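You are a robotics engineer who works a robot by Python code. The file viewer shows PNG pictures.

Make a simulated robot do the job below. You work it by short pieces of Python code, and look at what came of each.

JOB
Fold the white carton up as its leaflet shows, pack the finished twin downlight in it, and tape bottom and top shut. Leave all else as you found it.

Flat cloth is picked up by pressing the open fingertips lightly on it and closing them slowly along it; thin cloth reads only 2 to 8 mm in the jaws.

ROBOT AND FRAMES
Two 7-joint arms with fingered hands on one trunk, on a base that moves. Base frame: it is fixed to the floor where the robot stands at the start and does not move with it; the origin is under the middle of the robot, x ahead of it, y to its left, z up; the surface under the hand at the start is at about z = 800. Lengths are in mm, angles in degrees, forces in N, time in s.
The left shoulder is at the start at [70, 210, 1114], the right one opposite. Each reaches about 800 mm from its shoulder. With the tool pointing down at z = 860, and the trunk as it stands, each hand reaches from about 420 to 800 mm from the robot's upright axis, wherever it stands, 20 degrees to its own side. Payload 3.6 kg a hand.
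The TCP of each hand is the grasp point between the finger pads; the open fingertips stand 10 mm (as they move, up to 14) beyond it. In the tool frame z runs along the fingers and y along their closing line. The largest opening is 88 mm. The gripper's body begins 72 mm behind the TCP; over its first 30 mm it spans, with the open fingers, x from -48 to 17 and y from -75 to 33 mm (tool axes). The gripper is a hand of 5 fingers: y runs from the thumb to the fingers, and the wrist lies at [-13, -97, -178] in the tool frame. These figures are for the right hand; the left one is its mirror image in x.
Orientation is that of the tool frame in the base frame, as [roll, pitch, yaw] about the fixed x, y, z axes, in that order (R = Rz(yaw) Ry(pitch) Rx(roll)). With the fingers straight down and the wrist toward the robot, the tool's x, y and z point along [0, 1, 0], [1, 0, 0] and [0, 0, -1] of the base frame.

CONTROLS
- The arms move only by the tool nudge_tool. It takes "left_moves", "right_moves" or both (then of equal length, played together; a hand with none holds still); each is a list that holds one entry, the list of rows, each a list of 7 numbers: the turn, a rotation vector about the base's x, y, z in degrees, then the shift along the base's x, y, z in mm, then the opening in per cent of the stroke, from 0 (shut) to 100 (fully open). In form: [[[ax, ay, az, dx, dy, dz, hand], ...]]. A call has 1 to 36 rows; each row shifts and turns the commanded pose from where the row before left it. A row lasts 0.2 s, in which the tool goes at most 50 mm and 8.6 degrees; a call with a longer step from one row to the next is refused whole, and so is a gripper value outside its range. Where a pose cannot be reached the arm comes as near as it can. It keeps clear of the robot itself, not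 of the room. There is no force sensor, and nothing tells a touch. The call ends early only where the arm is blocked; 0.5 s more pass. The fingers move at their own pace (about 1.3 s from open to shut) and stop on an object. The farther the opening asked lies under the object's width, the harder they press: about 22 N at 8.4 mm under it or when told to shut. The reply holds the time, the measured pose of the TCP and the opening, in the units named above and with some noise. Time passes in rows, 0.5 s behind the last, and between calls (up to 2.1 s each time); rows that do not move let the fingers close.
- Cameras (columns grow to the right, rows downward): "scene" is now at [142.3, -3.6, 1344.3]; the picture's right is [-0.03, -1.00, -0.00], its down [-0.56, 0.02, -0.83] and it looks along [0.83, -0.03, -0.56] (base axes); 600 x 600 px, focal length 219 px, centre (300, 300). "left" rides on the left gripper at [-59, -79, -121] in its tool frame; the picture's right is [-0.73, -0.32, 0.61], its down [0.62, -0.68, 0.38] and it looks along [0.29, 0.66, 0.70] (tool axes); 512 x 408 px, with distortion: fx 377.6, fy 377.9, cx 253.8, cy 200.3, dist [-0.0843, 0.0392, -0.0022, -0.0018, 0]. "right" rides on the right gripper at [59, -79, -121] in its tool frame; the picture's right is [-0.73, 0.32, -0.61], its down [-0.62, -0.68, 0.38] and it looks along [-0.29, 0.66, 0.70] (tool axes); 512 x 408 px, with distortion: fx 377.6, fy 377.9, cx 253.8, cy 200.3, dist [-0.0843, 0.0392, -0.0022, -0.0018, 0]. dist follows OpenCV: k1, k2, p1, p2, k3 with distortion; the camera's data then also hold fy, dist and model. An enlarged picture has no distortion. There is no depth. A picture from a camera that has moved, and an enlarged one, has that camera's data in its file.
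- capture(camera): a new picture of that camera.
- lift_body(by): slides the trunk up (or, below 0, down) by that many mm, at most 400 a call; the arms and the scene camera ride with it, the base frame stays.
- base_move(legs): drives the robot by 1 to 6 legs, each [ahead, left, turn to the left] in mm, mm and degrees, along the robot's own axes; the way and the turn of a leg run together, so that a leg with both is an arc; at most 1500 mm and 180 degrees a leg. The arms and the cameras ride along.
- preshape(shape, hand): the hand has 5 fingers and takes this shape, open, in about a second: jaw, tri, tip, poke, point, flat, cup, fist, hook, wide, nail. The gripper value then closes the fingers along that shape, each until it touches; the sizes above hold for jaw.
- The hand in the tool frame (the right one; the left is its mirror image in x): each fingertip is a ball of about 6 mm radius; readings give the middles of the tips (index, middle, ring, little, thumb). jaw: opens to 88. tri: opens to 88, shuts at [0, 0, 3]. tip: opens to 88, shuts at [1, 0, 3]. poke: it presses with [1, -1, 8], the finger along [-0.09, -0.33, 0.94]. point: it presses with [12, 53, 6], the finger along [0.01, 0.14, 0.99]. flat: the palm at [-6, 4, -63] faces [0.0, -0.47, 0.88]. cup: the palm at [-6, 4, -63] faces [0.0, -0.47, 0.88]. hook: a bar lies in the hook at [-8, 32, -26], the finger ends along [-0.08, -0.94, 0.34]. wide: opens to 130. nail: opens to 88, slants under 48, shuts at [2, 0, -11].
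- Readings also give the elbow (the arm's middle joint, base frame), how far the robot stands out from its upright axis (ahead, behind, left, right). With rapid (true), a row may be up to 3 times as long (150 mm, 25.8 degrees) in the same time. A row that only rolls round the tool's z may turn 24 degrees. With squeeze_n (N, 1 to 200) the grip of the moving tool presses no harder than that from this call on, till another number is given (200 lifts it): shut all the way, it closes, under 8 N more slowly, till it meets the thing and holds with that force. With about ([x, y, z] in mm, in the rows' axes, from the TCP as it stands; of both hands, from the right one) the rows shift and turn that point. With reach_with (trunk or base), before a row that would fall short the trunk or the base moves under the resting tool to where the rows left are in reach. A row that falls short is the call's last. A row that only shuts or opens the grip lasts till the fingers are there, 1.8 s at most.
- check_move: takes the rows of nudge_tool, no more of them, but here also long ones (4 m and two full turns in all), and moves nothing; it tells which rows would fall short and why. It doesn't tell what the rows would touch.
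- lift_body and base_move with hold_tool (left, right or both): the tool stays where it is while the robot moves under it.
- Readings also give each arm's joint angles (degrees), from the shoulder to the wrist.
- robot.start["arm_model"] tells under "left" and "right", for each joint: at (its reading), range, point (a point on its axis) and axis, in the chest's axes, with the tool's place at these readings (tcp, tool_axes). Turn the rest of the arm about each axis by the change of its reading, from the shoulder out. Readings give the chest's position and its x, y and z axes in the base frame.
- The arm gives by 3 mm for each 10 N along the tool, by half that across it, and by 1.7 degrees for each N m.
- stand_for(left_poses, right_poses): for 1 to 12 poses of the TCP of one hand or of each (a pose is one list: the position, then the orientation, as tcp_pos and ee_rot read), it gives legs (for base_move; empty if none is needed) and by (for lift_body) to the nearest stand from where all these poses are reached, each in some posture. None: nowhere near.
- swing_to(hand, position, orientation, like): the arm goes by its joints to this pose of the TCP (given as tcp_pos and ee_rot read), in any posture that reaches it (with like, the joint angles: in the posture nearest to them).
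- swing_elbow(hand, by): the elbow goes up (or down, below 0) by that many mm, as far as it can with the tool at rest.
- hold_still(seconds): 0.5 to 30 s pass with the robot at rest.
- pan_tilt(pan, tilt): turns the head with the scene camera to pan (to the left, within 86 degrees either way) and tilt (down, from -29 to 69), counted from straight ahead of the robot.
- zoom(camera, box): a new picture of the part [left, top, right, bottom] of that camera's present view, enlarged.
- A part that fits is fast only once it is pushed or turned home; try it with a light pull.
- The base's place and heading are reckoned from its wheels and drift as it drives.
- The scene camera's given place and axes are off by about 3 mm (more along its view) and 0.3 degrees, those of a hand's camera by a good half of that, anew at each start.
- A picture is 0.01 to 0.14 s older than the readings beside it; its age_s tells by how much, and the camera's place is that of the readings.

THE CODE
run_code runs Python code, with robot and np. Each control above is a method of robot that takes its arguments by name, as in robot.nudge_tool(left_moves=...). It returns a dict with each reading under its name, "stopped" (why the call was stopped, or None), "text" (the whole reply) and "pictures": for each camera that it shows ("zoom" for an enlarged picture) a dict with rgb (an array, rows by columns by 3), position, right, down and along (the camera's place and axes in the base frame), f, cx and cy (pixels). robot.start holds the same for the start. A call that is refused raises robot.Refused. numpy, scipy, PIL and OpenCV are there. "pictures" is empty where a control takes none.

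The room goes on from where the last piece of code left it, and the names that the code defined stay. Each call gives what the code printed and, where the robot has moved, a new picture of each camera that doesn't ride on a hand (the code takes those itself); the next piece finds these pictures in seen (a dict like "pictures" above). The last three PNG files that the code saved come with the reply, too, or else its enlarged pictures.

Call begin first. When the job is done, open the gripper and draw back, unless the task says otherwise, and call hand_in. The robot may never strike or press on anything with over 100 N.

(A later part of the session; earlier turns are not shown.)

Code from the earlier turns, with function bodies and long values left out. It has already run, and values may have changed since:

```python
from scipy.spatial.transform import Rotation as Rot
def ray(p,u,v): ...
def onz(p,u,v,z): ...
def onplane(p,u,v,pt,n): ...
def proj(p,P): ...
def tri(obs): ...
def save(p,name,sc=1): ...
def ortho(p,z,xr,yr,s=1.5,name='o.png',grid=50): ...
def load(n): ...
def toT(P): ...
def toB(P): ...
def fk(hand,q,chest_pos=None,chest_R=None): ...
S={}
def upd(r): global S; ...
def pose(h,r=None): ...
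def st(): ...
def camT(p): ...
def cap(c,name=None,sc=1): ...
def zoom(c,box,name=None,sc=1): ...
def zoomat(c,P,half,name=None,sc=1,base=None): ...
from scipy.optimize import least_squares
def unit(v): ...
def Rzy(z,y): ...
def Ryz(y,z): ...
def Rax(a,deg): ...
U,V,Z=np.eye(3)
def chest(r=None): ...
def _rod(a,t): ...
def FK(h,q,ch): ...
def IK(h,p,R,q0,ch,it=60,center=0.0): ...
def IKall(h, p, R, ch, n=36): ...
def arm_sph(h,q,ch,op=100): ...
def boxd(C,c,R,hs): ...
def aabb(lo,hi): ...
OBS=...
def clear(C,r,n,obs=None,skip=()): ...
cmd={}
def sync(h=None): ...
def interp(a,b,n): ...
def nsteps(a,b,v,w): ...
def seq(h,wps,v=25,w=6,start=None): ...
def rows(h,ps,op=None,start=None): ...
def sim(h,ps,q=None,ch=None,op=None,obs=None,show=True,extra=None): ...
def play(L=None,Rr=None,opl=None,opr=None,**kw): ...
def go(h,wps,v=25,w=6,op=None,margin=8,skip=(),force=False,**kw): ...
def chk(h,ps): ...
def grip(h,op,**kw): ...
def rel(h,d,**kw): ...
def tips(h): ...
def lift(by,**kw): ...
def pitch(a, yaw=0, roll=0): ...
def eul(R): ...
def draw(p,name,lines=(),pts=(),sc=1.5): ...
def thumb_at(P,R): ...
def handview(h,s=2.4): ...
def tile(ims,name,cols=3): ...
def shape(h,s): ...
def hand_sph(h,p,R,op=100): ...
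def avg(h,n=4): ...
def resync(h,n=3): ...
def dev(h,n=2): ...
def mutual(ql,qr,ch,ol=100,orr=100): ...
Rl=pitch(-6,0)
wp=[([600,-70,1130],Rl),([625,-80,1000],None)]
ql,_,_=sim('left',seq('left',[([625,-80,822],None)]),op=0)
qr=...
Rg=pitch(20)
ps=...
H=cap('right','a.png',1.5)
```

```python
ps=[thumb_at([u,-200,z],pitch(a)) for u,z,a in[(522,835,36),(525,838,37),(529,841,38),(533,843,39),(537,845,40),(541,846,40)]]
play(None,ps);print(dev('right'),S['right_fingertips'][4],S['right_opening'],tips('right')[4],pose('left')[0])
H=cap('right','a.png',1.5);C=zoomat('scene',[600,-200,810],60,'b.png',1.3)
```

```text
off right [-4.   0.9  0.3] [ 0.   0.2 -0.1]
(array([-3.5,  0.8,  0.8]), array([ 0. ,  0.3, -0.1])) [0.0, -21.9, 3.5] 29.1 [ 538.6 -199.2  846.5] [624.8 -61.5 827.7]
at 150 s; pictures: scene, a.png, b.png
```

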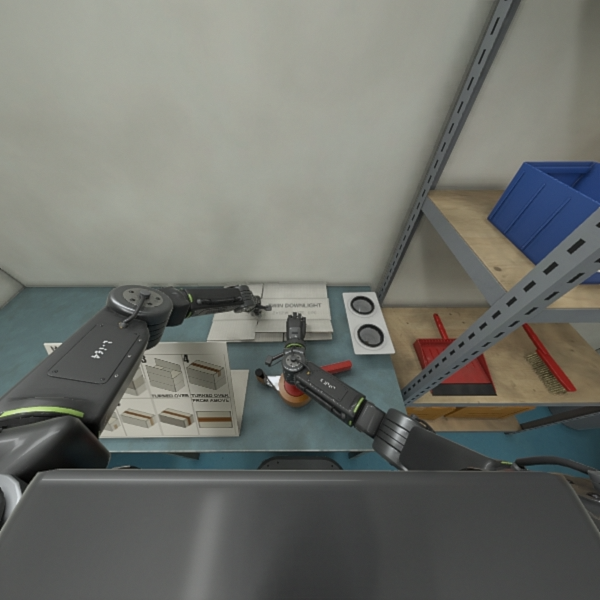

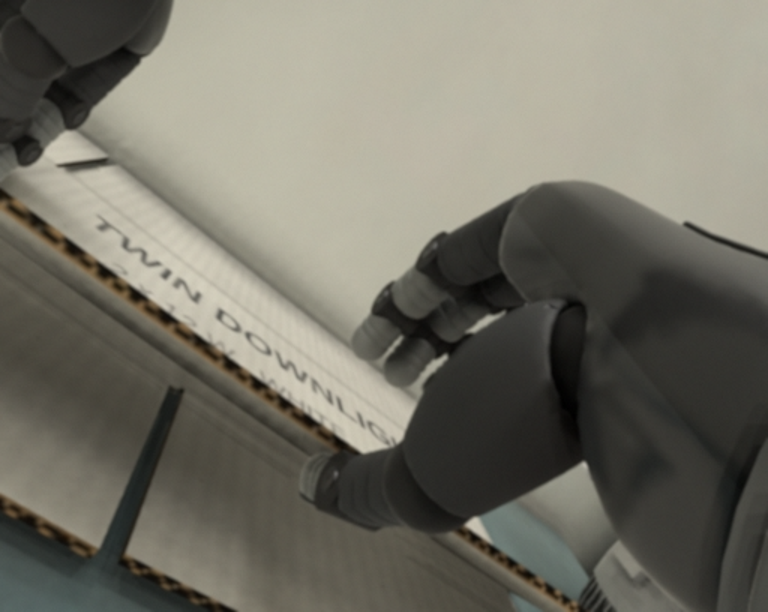

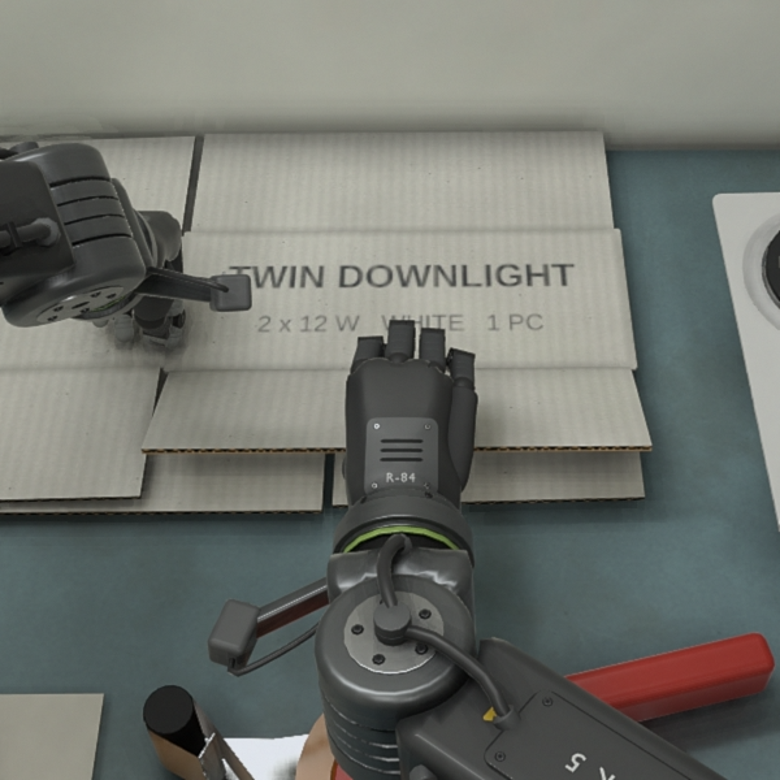

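```python
def line_tri(pA,a1,a2,pB,b1,b2):
    # a 3D line seen in two pictures (two pixels in each)
    def pl(p,m,n):
        o,d=ray(p,*m);_,e=ray(p,*n);nn=unit(np.cross(d,e));return o,nn
    oB,nB=pl(pB,b1,b2)
    return onplane(pA,*a1,oB,nB),onplane(pA,*a2,oB,nB)
e=line_tri(C,(143/1.3,449/1.3),(651/1.3,447/1.3),H,(0,190/1.5),(340/1.5,441/1.5));print('edge',e)
print('hinge',onz(C,166/1.3,369/1.3,817),onz(C,633/1.3,369/1.3,817))
print(tips('right'))
```

```text
edge (array([527.9, -71.2, 859.1]), array([ 527.4, -341.4,  862. ]))
hinge [608.7 -67.5 817. ] [ 608.8 -343.9  817. ]
[[ 571.9 -193.9  874.7]
 [ 572.2 -208.8  873. ]
 [ 569.8 -222.4  877.8]
 [ 565.6 -235.7  886.3]
 [ 538.6 -199.2  846.5]]
at 150 s; pictures: none, as the robot has not moved
```

```python
def thumb_y(op): return -np.interp(op,[0,35,100],[6.5,22.2,50])
steps=[(542.5,849,41,35),(545,853,42,35),(548,857,43,30),(550,860,44,24),(551,861,44,18),(551,861,44,12),(551,861,44,6),(551,861,44,0),(551,861,44,0)]
ps=[];ops=[]
for u,z,a,o in steps:
    R=pitch(a);ps.append((np.array([u,-200,z])-R@np.array([0,min(thumb_y(o),-7.5),2.5]),R));ops.append(o)
qs,_,_=sim('right',ps,op=10);print([mutual(S['left_joint angles'],q,chest(),0,10) for q in qs[::2]])
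play(None,ps,None,ops);print(dev('right'),S['right_fingertips'],S['right_opening'])
H=cap('right','a.png',1.5);C=zoomat('scene',[600,-200,810],60,'b.png',1.3)
```

```text
right 9 rows; unreachable [] 0 | clear {'table': (51, 'th', 0), 'roll': (17, 'wrist', 7), 'roller': (24, 'cam', 7), 'handle': (49, 'wrist', 6), 'roll2': (17, 'wrist', 7), 'tape': (26, 'wrist', 7)} | q [19, 2, -58, 67, -71, -51, 100]
[(44, 'cam', 'k1'), (41, 'cam', 'k1'), (42, 'cam', 'k1'), (45, 'cam', 'k1'), (46, 'cam', 'k1')]
(array([-0.9,  0.6, -0.3]), array([0. , 0. , 0.2])) [[4.6, 6.5, 1.0], [-8.8, 6.4, 2.5], [-24.6, 6.8, -0.3], [-36.5, 7.7, -10.2], [0.8, -3.9, -0.2]] 7.2
at 154 s; pictures: scene, a.png, b.png
```

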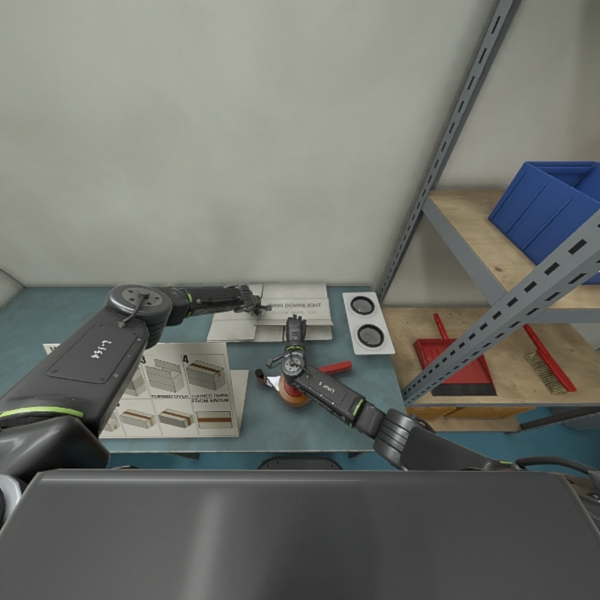

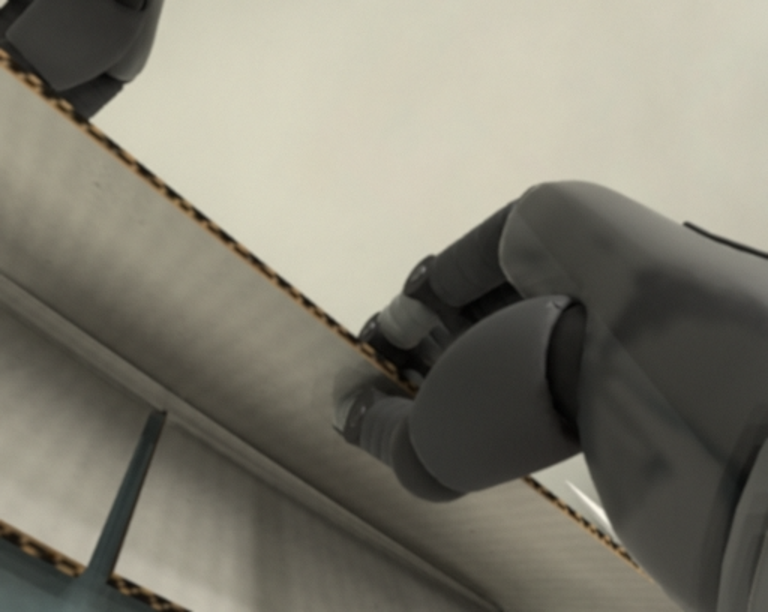

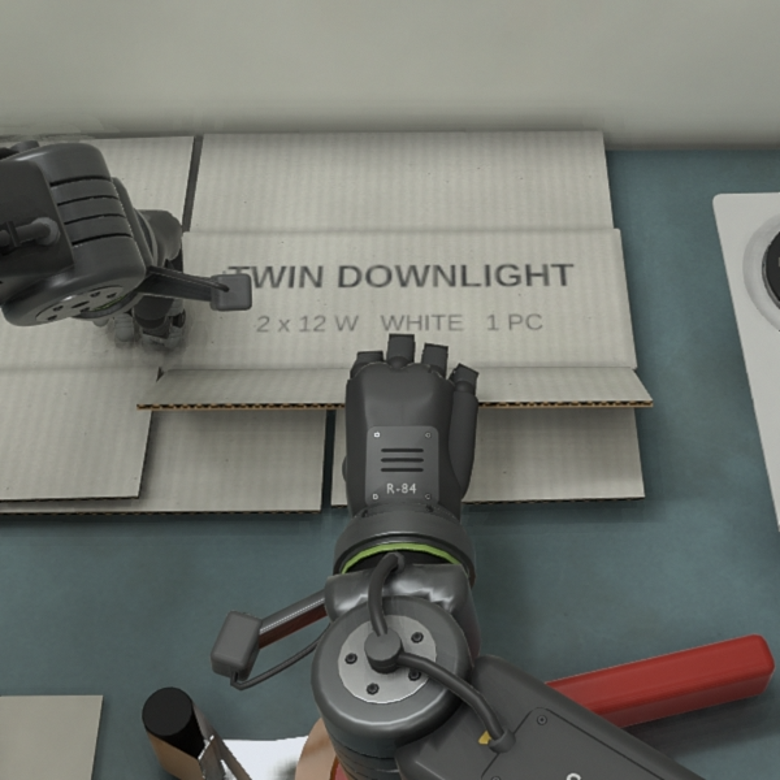

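```python
go('left',[([625,-55,900],None),([620,30,1020],None),([600,100,1130],None)]);
p0=cmd['right'][0].copy()
go('right',[(p0+[-10,0,25],pitch(42)),(p0+[-15,0,70],pitch(38))],v=8,w=2);print(dev('right'));st()
H=cap('right','a.png',1.5);C=zoomat('scene',[600,-130,830],85,'b.png',1.5)
```

```text
(array([-1.1,  0.6, -0.8]), array([-0.1, -0.1, -0.1]))
left T [ 598.7   99.5 1129.2] y [0.99, -0.0, -0.1] z [-0.1, 0.0, -0.99] open 0.0 jaw q [110, 57, -117, 89, 83, -54, 36] elb [ 254.8  223.8 1363.4]
right T [ 538.5 -199.4  937.2] y [0.79, -0.0, 0.62] z [0.62, -0.0, -0.79] open 7.4 jaw q [17, 6, -54, 91, -52, -58, 73] elb [ 172.1 -447.7 1021.7]
base T [  -1.9 -229. ] 0.1 chest z 1307.4 t 160.7
at 161 s; pictures: scene, a.png, b.png
```

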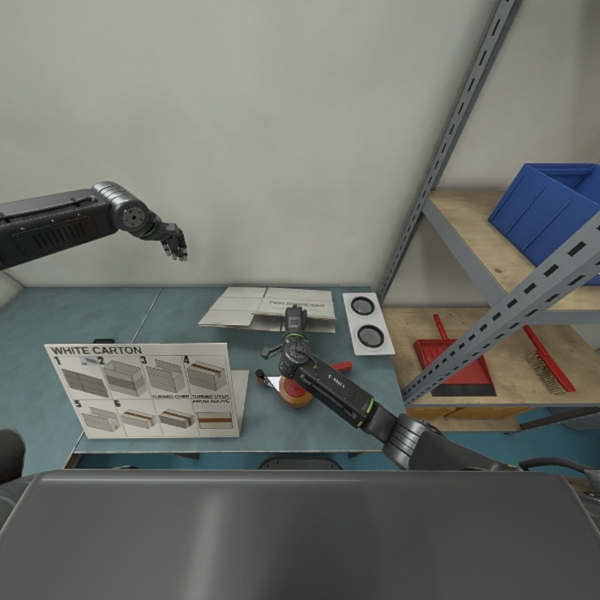

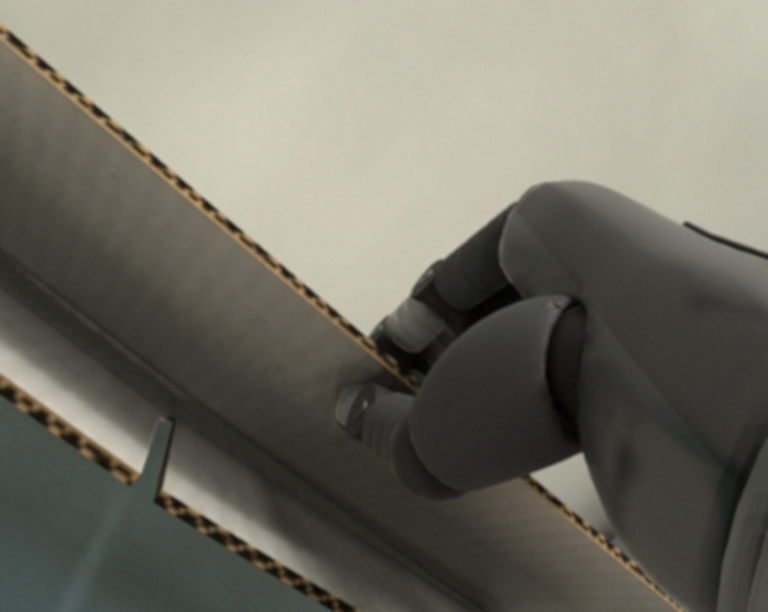

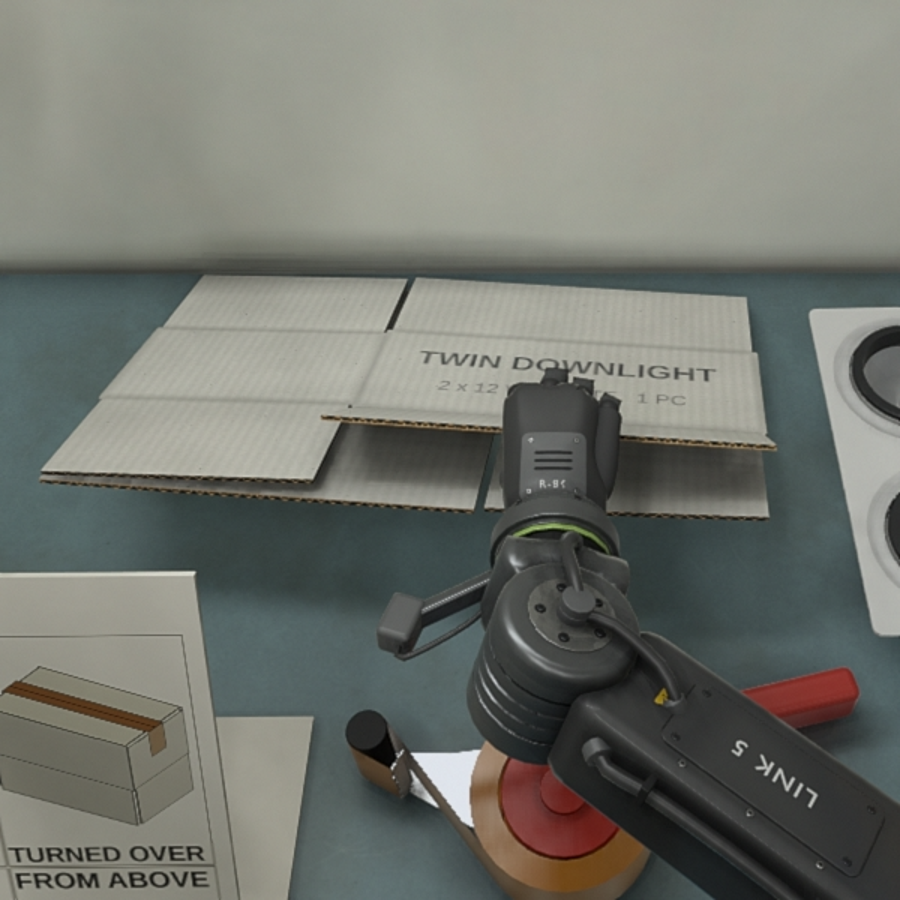

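```python
lib3=r'''
CL,CW,HL,HS_,FL=279.,175.,112.5,104.,89.3
PAN=['AD','DC','BC','AB']
def cmodel(c):
    # c: dict p,R (frame: x A->D, y across, z to the bottom end; origin at A, mid height), al, flaps {('BC',1):deg inward}
    al=np.radians(c['al']);K={'A':np.array([0,0,0.]),'D':np.array([CL,0,0.])};K['B']=CW*np.array([np.cos(al),np.sin(al),0]);K['C']=K['B']+K['D']
    inn={'AD':np.array([0,1.,0]),'BC':np.array([0,-1.,0]),'AB':np.array([np.sin(al),-np.cos(al),0]),'DC':-np.array([np.sin(al),-np.cos(al),0])}
    P={}
    for n in PAN:
        a,b=K[n[0]],K[n[1]];e=unit(b-a);H=HL if n in('AD','BC') else HS_
        for s,sn in((1,'b'),(-1,'t')):
            f=np.radians(c['f'].get(n+sn,0));d=np.cos(f)*s*Z+np.sin(f)*inn[n]
            for k,q in((n[0],a+3.3*e),(n[1],b-3.3*e)):
                P[f'{n}{sn}.{k}0']=q+s*H/2*Z;P[f'{n}{sn}.{k}1']=q+s*H/2*Z+FL*d
    for k in K: P[k+'b']=K[k]+HL/2*Z;P[k+'t']=K[k]-HL/2*Z;P[k]=K[k]
    P['ctr']=(K['A']+K['C'])/2
    return {k:c['p']+c['R']@v for k,v in P.items()}
def clines(c):
    P=cmodel(c);L=[[P[k+'b'],P[k+'t']] for k in'ABCD']
    for n in PAN:
        for s in'bt': L.append([P[f'{n}{s}.{n[0]}0'],P[f'{n}{s}.{n[0]}1'],P[f'{n}{s}.{n[1]}1'],P[f'{n}{s}.{n[1]}0'],P[f'{n}{s}.{n[0]}0']])
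    return L
def cfit(c,obs,free=('al',),prior=None,show=True):
    # obs: (pic,name,u,v) or (pic,(name1,name2),u,v) for a pixel on that edge
    free=list(free)
    def mk(x):
        d=dict(c);d['f']=dict(c['f']);d['p']=c['p']+x[:3];d['R']=Rot.from_rotvec(np.radians(x[3:6])).as_matrix()@c['R']
        for k,v in zip(free,x[6:]):
            if k=='al': d['al']=c['al']+v
            else: d['f'][k]=c['f'].get(k,0)+v
        return d
    def res(x,per=False):
        d=mk(x);P=cmodel(d);r=[]
        for p,n,u,v in obs:
            o,e=ray(p,u,v)
            if isinstance(n,tuple):
                m=unit(np.cross(e,P[n[1]]-P[n[0]]));r.append(np.array([m@(P[n[0]]-o)]))
            else: w=P[n]-o;r.append(w-(w@e)*e)
        if per: return [round(float(np.linalg.norm(a)),1) for a in r]
        if prior: r.append(np.array(prior(d,P),float))
        return np.r_[np.concatenate(r),x*0.004]
    s=least_squares(res,np.zeros(6+len(free)));d=mk(s.x)
    if show: print('fit',res(s.x,True),'al',round(d['al'],1),{k:round(v,1) for k,v in d['f'].items()},'ctr',cmodel(d)['ctr'],'x',np.round(d['R'][:,0],3).tolist(),'z',np.round(d['R'][:,2],3).tolist())
    return d
def cobs(c):
    # thin boxes of the panels, for clearance
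    P=cmodel(c);O={}
    def bx(a,b,c_):
        e1=b-a;e2=c_-a;R=np.stack([unit(e1),unit(e2),unit(np.cross(e1,e2))],1);return a+(e1+e2)/2,R,np.array([np.linalg.norm(e1)/2,np.linalg.norm(e2)/2,1.5])
    for n in PAN:
        O[n]=bx(P[f'{n}b.{n[0]}0'],P[f'{n}b.{n[1]}0'],P[f'{n}t.{n[0]}0'])
        for s in'bt': O[n+s]=bx(P[f'{n}{s}.{n[0]}0'],P[f'{n}{s}.{n[1]}0'],P[f'{n}{s}.{n[0]}1'])
    return O
def sc_(p,s,lst): return [(p,n,u/s,v/s) for n,u,v in lst]
'''
exec(lib3);open('lib3.py','w').write(lib3)
c0=dict(p=np.array([660,110,840.]),R=Rax(V,15)@np.stack([-V,Z,-U],1),al=5,f={'BCb':-30})
ob=sc_(C,1.5,[('BCb.B1',321,417),('BCb.C1',775,447),('ABb.A1',41,473),('ABb.B1',319,480),('ADb.D1',475,510),('DCb.D1',485,509),('DCb.C1',768,517),('BCt.C1',747,297),('BCt.B1',415,278),('ABt.A1',203,276),('ABt.B1',407,279),('BCb.B0',352,405),('BCt.C0',752,352)])
ob+=sc_(H,1.5,[('ADb.D1',135,480),('DCb.D1',160,497),(('BCb.B1','BCb.C1'),20,48),(('BCb.B1','BCb.C1'),340,328),(('ADb.A1','ADb.D1'),10,388),('ADb.D0',163,418)])
cc=cfit(c0,ob,free=['al','BCb','ABb','ADb'])
draw(C,'a.png',clines(cc));draw(H,'b.png',clines(cc))
P=cmodel(cc);print({k:P[k] for k in('ADb.A1','ADb.D1','ABb.A1','ABb.B1','BCb.B1','BCb.C1','ADt.A1','BCt.C1')})
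```

```text
fit [2.3, 0.9, 2.2, 6.0, 1.3, 2.4, 1.1, 2.2, 1.4, 3.1, 1.4, 2.3, 1.6, 2.1, 1.9, 0.3, 0.1, 0.0, 1.6] al 3.4 {'BCb': np.float64(-29.7), 'ABb': np.float64(-0.7), 'ADb': np.float64(0.9)} ctr [ 644.8 -124.6  859.4] x [-0.083, -0.997, -0.005] z [-0.932, 0.076, 0.353]
{'ADb.A1': array([526.4, 109.4, 908.4]), 'ADb.D1': array([ 503.7, -162.1,  907.1]), 'ABb.A1': array([530.3, 109.1, 906.8]), 'ABb.B1': array([519.8, -58.7, 915.3]), 'BCb.B1': array([541.4, -67.4, 953.1]), 'BCb.C1': array([ 518.7, -338.9,  951.8]), 'ADt.A1': array([797.3,  87.2, 804.3]), 'BCt.C1': array([ 763.7, -358.7,  811.8])}
at 161 s; pictures: a.png, b.png
```

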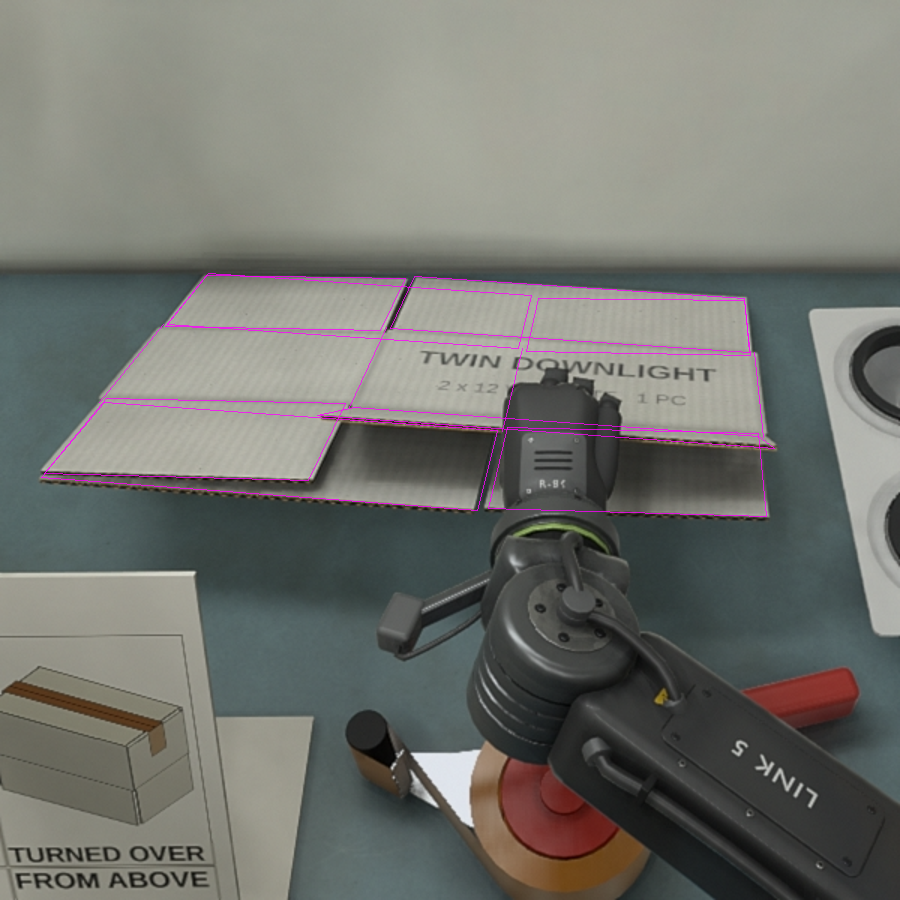

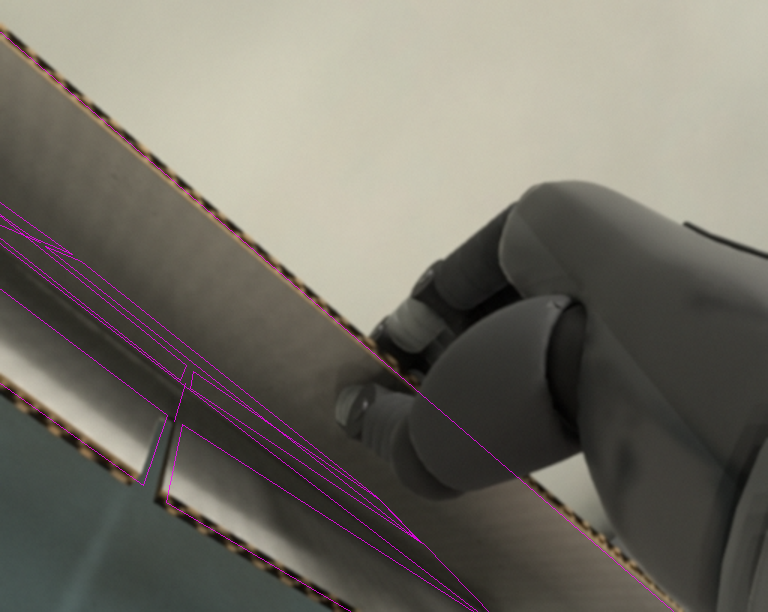

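```python
lift(95,hold_tool='right');st()
def pinch_pose(beta,uf,fl=30,v=-200):
    b=np.radians(beta);f=np.radians(beta+fl)
    P=np.array([uf,v,801.5])+202*np.array([-np.cos(b),0,np.sin(b)])+11*np.array([np.sin(b),0,np.cos(b)])+72*np.array([-np.cos(f),0,np.sin(f)])
    return P,pitch(90-beta-fl)
print(pinch_pose(20.7,771),cmd['right'][0])
wp=[pinch_pose(b,u) for b,u in[(30,745),(40,715),(50,680),(60,645),(70,615)]]
sim('right',seq('right',wp,12,3),op=0)
go('right',wp,v=12,w=3);print(dev('right'));st()
H=cap('right','a.png',1.5);C=zoomat('scene',[560,-130,960],110,'b.png',1.5)
```

```text
left T [ 598.2  100.1 1222.8] y [0.99, -0.0, -0.1] z [-0.1, 0.0, -0.99] open 0.0 jaw q [112, 56, -119, 90, 84, -53, 36] elb [ 253.5  224.2 1457.3]
right T [ 540.  -198.5  937.5] y [0.79, -0.0, 0.62] z [0.62, -0.0, -0.79] open 7.0 jaw q [18, 3, -58, 69, -64, -51, 95] elb [ 177.8 -430.9 1110.4]
base T [  -1.9 -229. ] 0.1 chest z 1401.4 t 162.8
(array([ 540.3, -200. ,  938.9]), array([[ 0. ,  0.8,  0.6],
       [ 1. ,  0. ,  0. ],
       [ 0. ,  0.6, -0.8]])) [ 540.  -198.5  937.5]
right 20 rows; unreachable [(17, 3, 1), (18, 8, 3), (19, 12, 4)] 3 | clear {'leaflet': (58, 'cam', 3)} | q [29, -22, -14, 76, -20, -80, 18]
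model: unreachable [(17, 3, 1), (18, 8, 3)] 3 every row is in reach
right fingertips at the last pose, as now bent (base frame): [[600.0, -92.0, 1063.0], [602.0, -109.0, 1064.0], [605.0, -123.0, 1064.0], [608.0, -134.0, 1075.0], [592.0, -99.0, 1067.0]]
(array([0.3, 0.2, 0.2]), array([-0. ,  0.1, -0. ]))
left T [ 599.7   99.8 1223.4] y [0.99, -0.0, -0.1] z [-0.1, 0.0, -0.99] open 0.0 jaw q [112, 57, -119, 90, 84, -53, 36] elb [ 251.6  221.8 1460.5]
right T [ 569.  -199.8 1066.2] y [0.98, -0.0, -0.18] z [-0.18, -0.0, -0.98] open 6.5 jaw q [76, 11, -96, 77, 52, -70, 75] elb [ 366.  -466.8 1321.8]
base T [  -1.9 -229. ] 0.1 chest z 1400.1 t 169.7
at 170 s; pictures: scene, a.png, b.png
```

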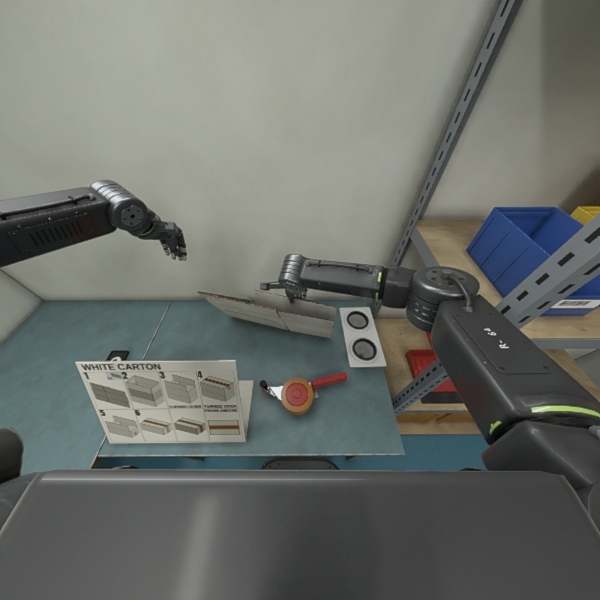

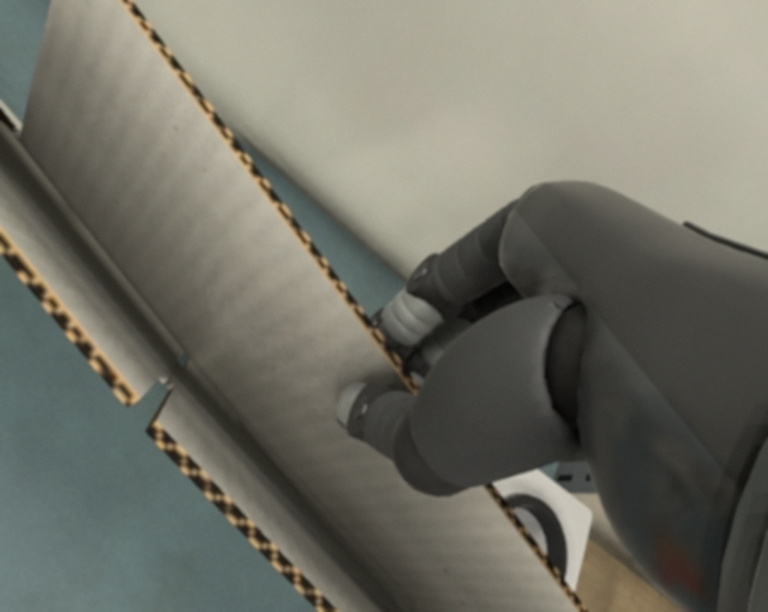

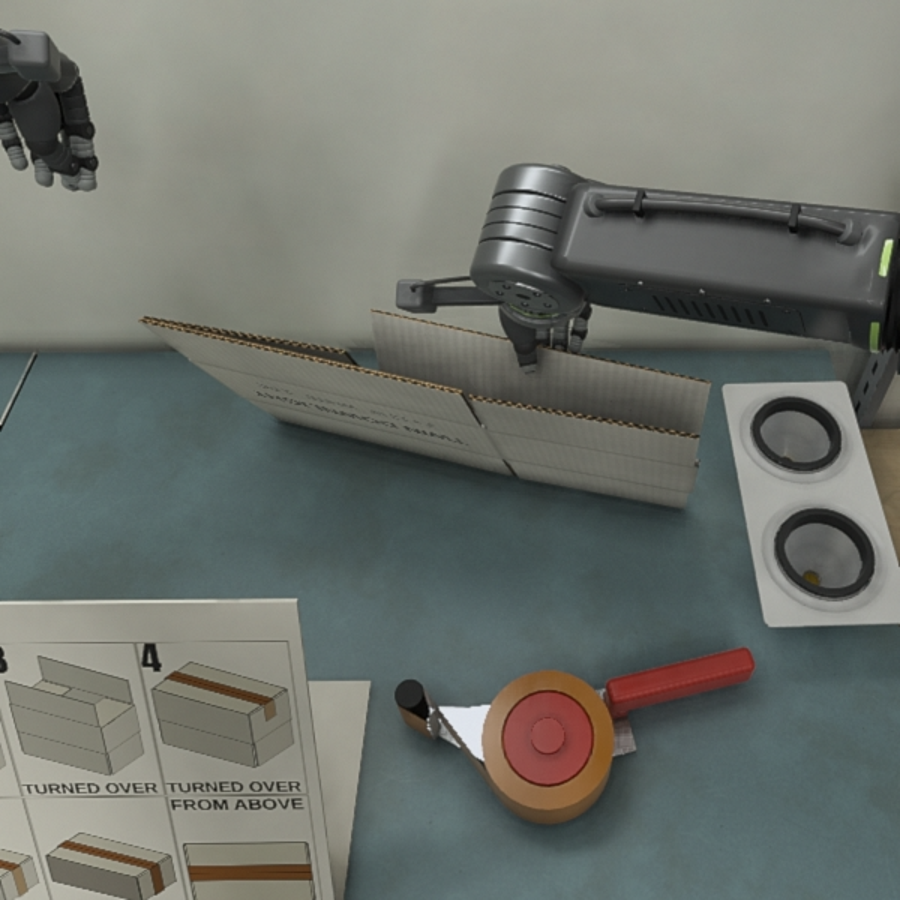

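```python
c0=dict(p=np.array([620,100,940.]),R=Rax(Z,-12)@Rax(V,70)@np.stack([-V,Z,-U],1),al=4,f={'BCb':-30})
ob=sc_(C,1.5,[('BCb.B1',372,311),('BCb.C1',710,381),('ADb.A1',140,320),('ABb.B1',347,350),('ADb.D1',462,391),('DCb.D1',470,396),('DCb.C1',699,436),('DCt.C1',686,507),('ADt.D1',513,476),('ADt.A1',278,420)])
ob+=sc_(H,1.5,[('ADb.D1',132,402),('DCb.D1',152,430),(('BCb.B1','BCb.C1'),140,20),(('BCb.B1','BCb.C1'),350,298),(('ADb.A1','ADb.D1'),10,248),('BCb.B0',20,135)])
cc=cfit(c0,ob,free=['al','BCb','ABb','ADb'])
draw(C,'a.png',clines(cc))
P=cmodel(cc);print({k:P[k] for k in('ADb.A1','ADb.D1','ABb.A1','ABb.B1','BCb.B1','BCb.C1','ADt.A1','DCt.C1')})
def toC(c,X): return (np.asarray(X)-c['p'])@c['R']
print('right tcp in carton',toC(cc,pose('right')[0]))
def flap_pose(c,n,x,depth=17,fing_in=True,tilt=0,skew=0):
    # pinch pose on flap n (e.g. 'ADb') at x mm from its first corner
    P=cmodel(c);a=P[f'{n}.{n[0]}1'];b=P[f'{n}.{n[1]}1'];d=unit(P[f'{n}.{n[0]}0']-a);e=unit(b-a);nn=np.cross(e,d)
    c2=dict(c);c2['f']=dict(c['f']);c2['f'][n]=c['f'].get(n,0)+1
    if (cmodel(c2)[f'{n}.{n[0]}1']-a)@nn<0: nn=-nn   # inward
    R=Rzy(d,nn if fing_in else -nn);R=R@Rax(V,skew)@Rax(U,tilt)
    return a+e*x+d*depth,R
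for x in(215,225,235):
    tp=flap_pose(cc,'ADb',x);pre=(tp[0]-60*tp[1][:,2],tp[1])
    ps=seq('left',[pre,tp]);qs,_,_=sim('left',ps,op=30,obs={**OBS,**{k:v for k,v in cobs(cc).items() if k!='ADb'}});print(x,tp[0],[mutual(q,S['right_joint angles'],chest(),30,0) for q in qs[-4:]])
```

```text
fit [2.8, 1.4, 0.2, 3.6, 2.1, 2.5, 1.0, 3.6, 3.4, 1.6, 2.2, 1.7, 1.4, 0.4, 0.4, 2.1] al 3.4 {'BCb': np.float64(-28.8), 'ABb': np.float64(-3.4), 'ADb': np.float64(0.6)} ctr [ 599.8 -121.1  938.3] x [-0.266, -0.964, -0.003] z [-0.335, 0.09, 0.938]
{'ADb.A1': array([ 606.7,  108.6, 1074. ]), 'ADb.D1': array([ 534.3, -154.1, 1073.3]), 'ABb.A1': array([ 612.5,  107.3, 1071.5]), 'ABb.B1': array([ 576.7,  -57.2, 1074.4]), 'BCb.B1': array([ 611.3,  -73.9, 1081.3]), 'BCb.C1': array([ 539. , -336.6, 1080.6]), 'ADt.A1': array([703.3,  82.7, 800.6]), 'DCt.C1': array([ 592.2, -350.5,  806.9])}
right tcp in carton [310.6  41.2 123.2]
left 13 rows; unreachable [] 0 | clear {'AD': (65, 'm', 12), 'DCb': (55, 'i', 11), 'BC': (63, 'm', 12), 'BCb': (16, 'pip2', 12), 'ABb': (5, 'l', 12)} | q [78, 44, -115, 107, 1, -47, 99]
215 [ 555.1 -100.2 1057.4] [(12, 'palm1', 'cam'), (21, 'palm1', 'cam'), (33, 'palm3', 'cam'), (42, 'flange', 'cam')]
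left 13 rows; unreachable [] 0 | clear {'AD': (65, 'm', 12), 'DCb': (45, 'i', 12), 'BC': (63, 'm', 12), 'BCb': (16, 'pip2', 12), 'ABb': (15, 'l', 12)} | q [78, 43, -115, 108, 1, -48, 99]
225 [ 552.5 -109.8 1057.4] [(3, 'palm1', 'cam'), (14, 'palm1', 'cam'), (27, 'palm3', 'cam'), (37, 'flange', 'cam')]
left 13 rows; unreachable [] 0 | clear {'AD': (65, 'm', 12), 'DCb': (36, 'i', 12), 'BC': (63, 'm', 12), 'BCb': (16, 'pip2', 12), 'ABb': (24, 'l', 12)} | q [78, 41, -115, 108, 1, -50, 100]
235 [ 549.8 -119.5 1057.4] [(-5, 'palm1', 'cam'), (8, 'palm1', 'cam'), (22, 'palm3', 'cam'), (32, 'flange', 'cam')]
at 170 s; pictures: a.png
```

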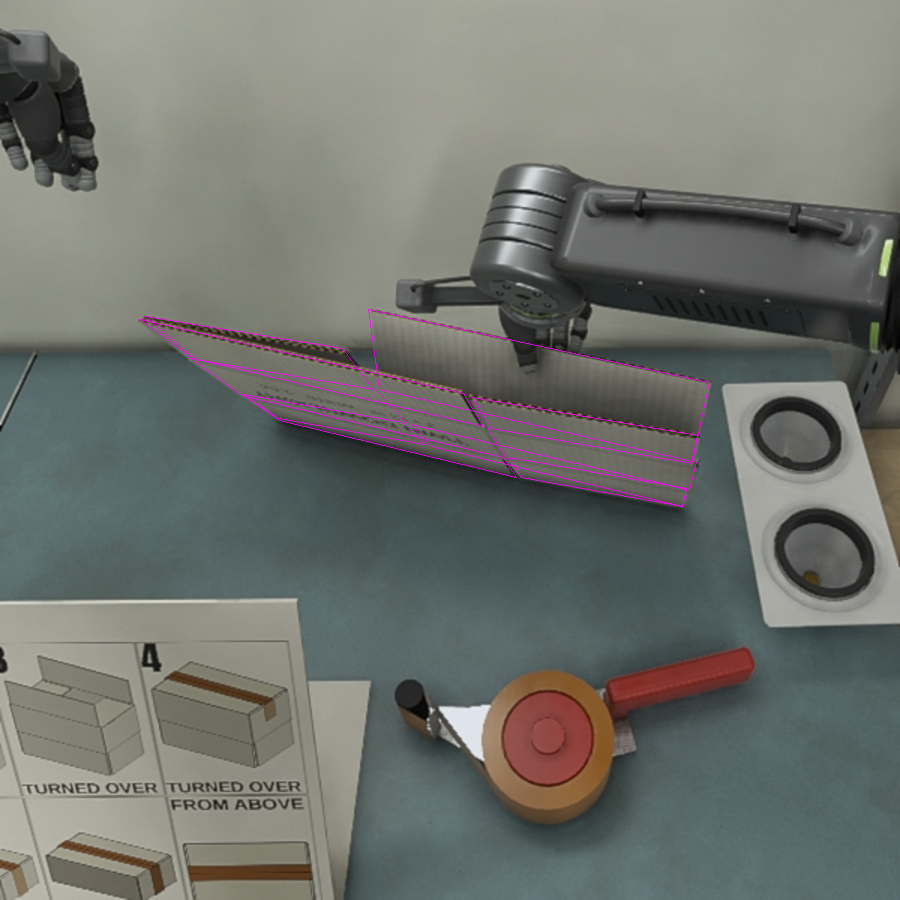

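```python
pr_,Rr_=flap_pose(cc,'BCb',133,depth=17,fing_in=False)
print(pr_,cmd['right'][0],np.degrees(Rot.from_matrix(Rr_@cmd['right'][1].T).as_rotvec()))
go('right',[(None,Rax(Z,-13)@cmd['right'][1])],w=2.5)
tp=flap_pose(cc,'ADb',216,depth=19);pre=(tp[0]-38*tp[1][:,2],tp[1]);pre2=(pre[0]+[-15,70,35],tp[1])
O2={**OBS,**{k:v for k,v in cobs(cc).items()}}
ps=seq('left',[pre2,pre],20,5);qs,_,_=sim('left',ps,op=32,obs=O2);print([mutual(q,S['right_joint angles'],chest(),30,0) for q in qs[-5:]])
play(ps,None,32);resync('left');st()
HL1=cap('left','a.png',1.5);H=cap('right','c.png',1.5);C=zoomat('scene',[560,-130,1000],100,'b.png',1.5)
```

```text
[ 573.6 -201.5 1064.2] [ 568.8 -200.  1066. ] [ -0.1  -1.5 -15.4]
left 13 rows; unreachable [] 0 | clear {'ADb': (18, 'm', 12), 'DCb': (58, 'i', 12), 'BCb': (33, 'm', 12), 'ABb': (28, 'r', 11)} | q [81, 48, -113, 114, 5, -50, 95]
[(58, 'k1', 'cam'), (42, 'k1', 'cam'), (29, 'k1', 'cam'), (20, 'k1', 'cam'), (15, 'palm1', 'cam')]
left T [ 543.6  -99.5 1092.7] y [0.91, -0.25, 0.34] z [0.32, -0.09, -0.94] open 27.3 jaw q [79, 49, -111, 114, 6, -50, 93] elb [ 286.4  195.  1350.1]
right T [ 569.4 -200.2 1065.5] y [0.96, -0.22, -0.17] z [-0.17, 0.04, -0.98] open 6.5 jaw q [79, 8, -101, 74, 54, -73, 90] elb [ 371.  -450.1 1339.5]
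base T [  -1.9 -229. ] 0.1 chest z 1402.9 t 176.3
at 176 s; pictures: scene, a.png, c.png, b.png
```

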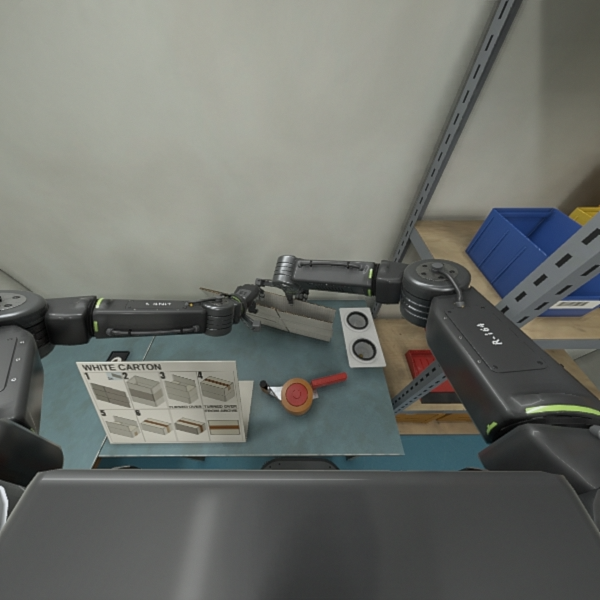

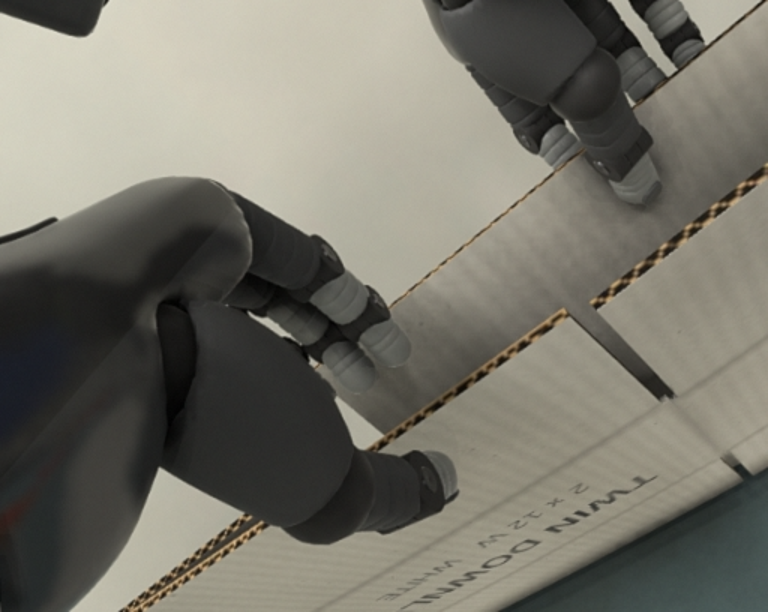

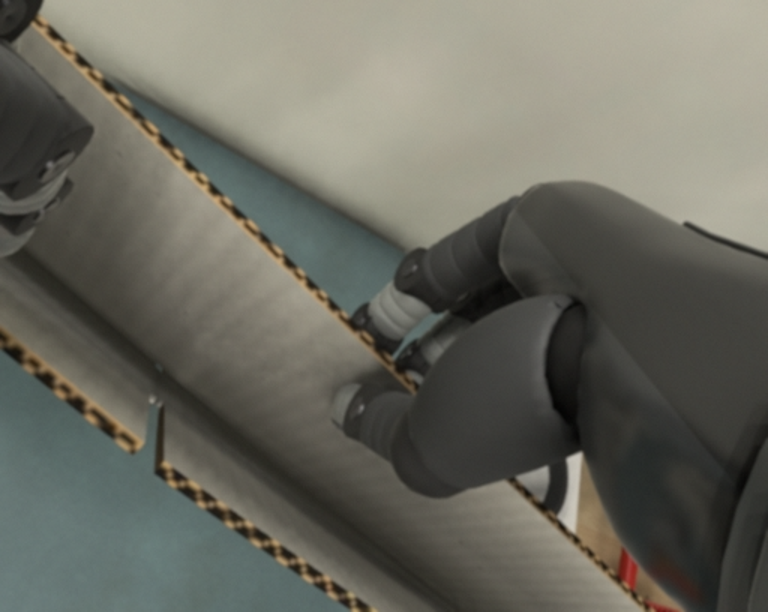

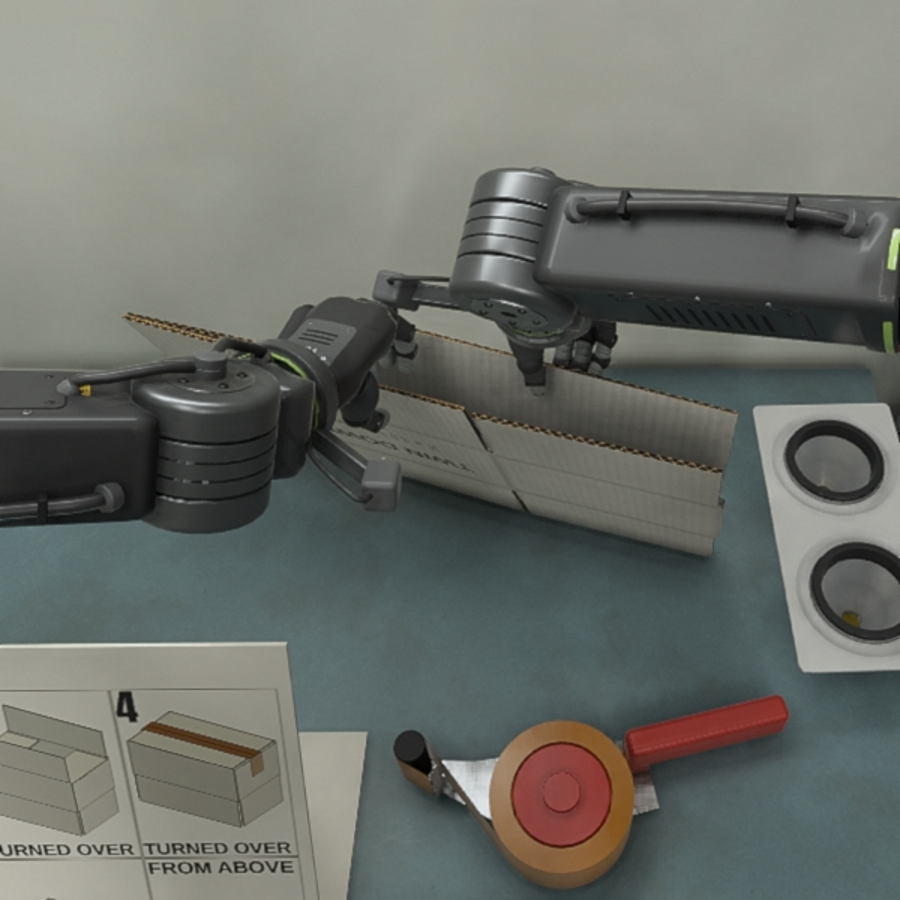

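```python
ob=sc_(C,1.5,[('BCb.C1',738,411),('ADb.A1',122,317),('ADb.D1',463,407),('DCb.D1',471,412),('DCb.C1',723,470),('DCt.C1',712,556),('ADt.D1',526,511)])
ob+=sc_(H,1.5,[('ADb.D1',138,447),('DCb.D1',160,468),(('BCb.B1','BCb.C1'),60,42),(('BCb.B1','BCb.C1'),330,302),(('ADb.A1','ADb.D1'),10,345)])
ob+=sc_(HL1,1.5,[('ADb.D1',566,312),('DCb.D1',594,303),('ADb.D0',660,401),(('ADb.A1','ADb.D1'),380,446),(('BCb.B1','BCb.C1'),400,299),(('BCb.B1','BCb.C1'),740,20)])
cc=cfit(cc,ob,free=['al','BCb','ADb'])
tp=flap_pose(cc,'ADb',216,depth=20);print(tp[0],toC(cc,pose('right')[0]),toC(cc,tips('right')))
ps=seq('left',[(tp[0]-30*tp[1][:,2],tp[1]),tp],8,3);qs,_,_=sim('left',ps,op=32,obs=cobs(cc));print([mutual(q,S['right_joint angles'],chest(),30,0) for q in qs])
play(ps,None,32);grip('left',0);print(dev('left'),S['left_fingertips'],S['left_opening'])
HL1=cap('left','a.png',1.5);H=cap('right','c.png',1.5)
```

```text
fit [2.8, 1.2, 0.8, 1.7, 3.7, 1.8, 2.4, 1.5, 1.3, 0.8, 0.2, 0.2, 1.0, 0.5, 1.9, 1.0, 0.9, 1.2] al 2.5 {'BCb': np.float64(-29.5), 'ABb': np.float64(-3.4), 'ADb': np.float64(0.6)} ctr [ 599.4 -120.5  942. ] x [-0.318, -0.948, 0.008] z [-0.302, 0.109, 0.947]
[ 561.   -98.6 1059.8] [313.   40.4 117.3] [[304.6  45.6 112.5]
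 [321.5  46.4 112.2]
 [335.2  47.5 112.4]
 [348.1  54.7 121.7]
 [311.5  38.5 118.4]]
left 6 rows; unreachable [] 0 | clear {'AD': (62, 'm', 5), 'ADb': (12, 'm', 2), 'DCb': (53, 'i', 0), 'BC': (60, 'm', 5), 'BCb': (12, 'pip2', 5), 'ABb': (7, 'l', 5)} | q [76, 46, -111, 105, 4, -41, 92]
[(15, 'palm1', 'cam'), (19, 'palm1', 'cam'), (24, 'palm3', 'cam'), (29, 'palm3', 'cam'), (34, 'palm3', 'cam'), (38, 'flange', 'cam')]
(array([0.5, 0.3, 0.2]), array([ 0. , -0.2, -0.3])) [[-6.7, 4.0, 3.7], [8.9, 6.0, 0.7], [24.6, 4.3, -0.1], [35.3, 4.8, -10.1], [-1.0, -5.6, 2.8]] 0.1
at 181 s; pictures: scene, a.png, c.png
```

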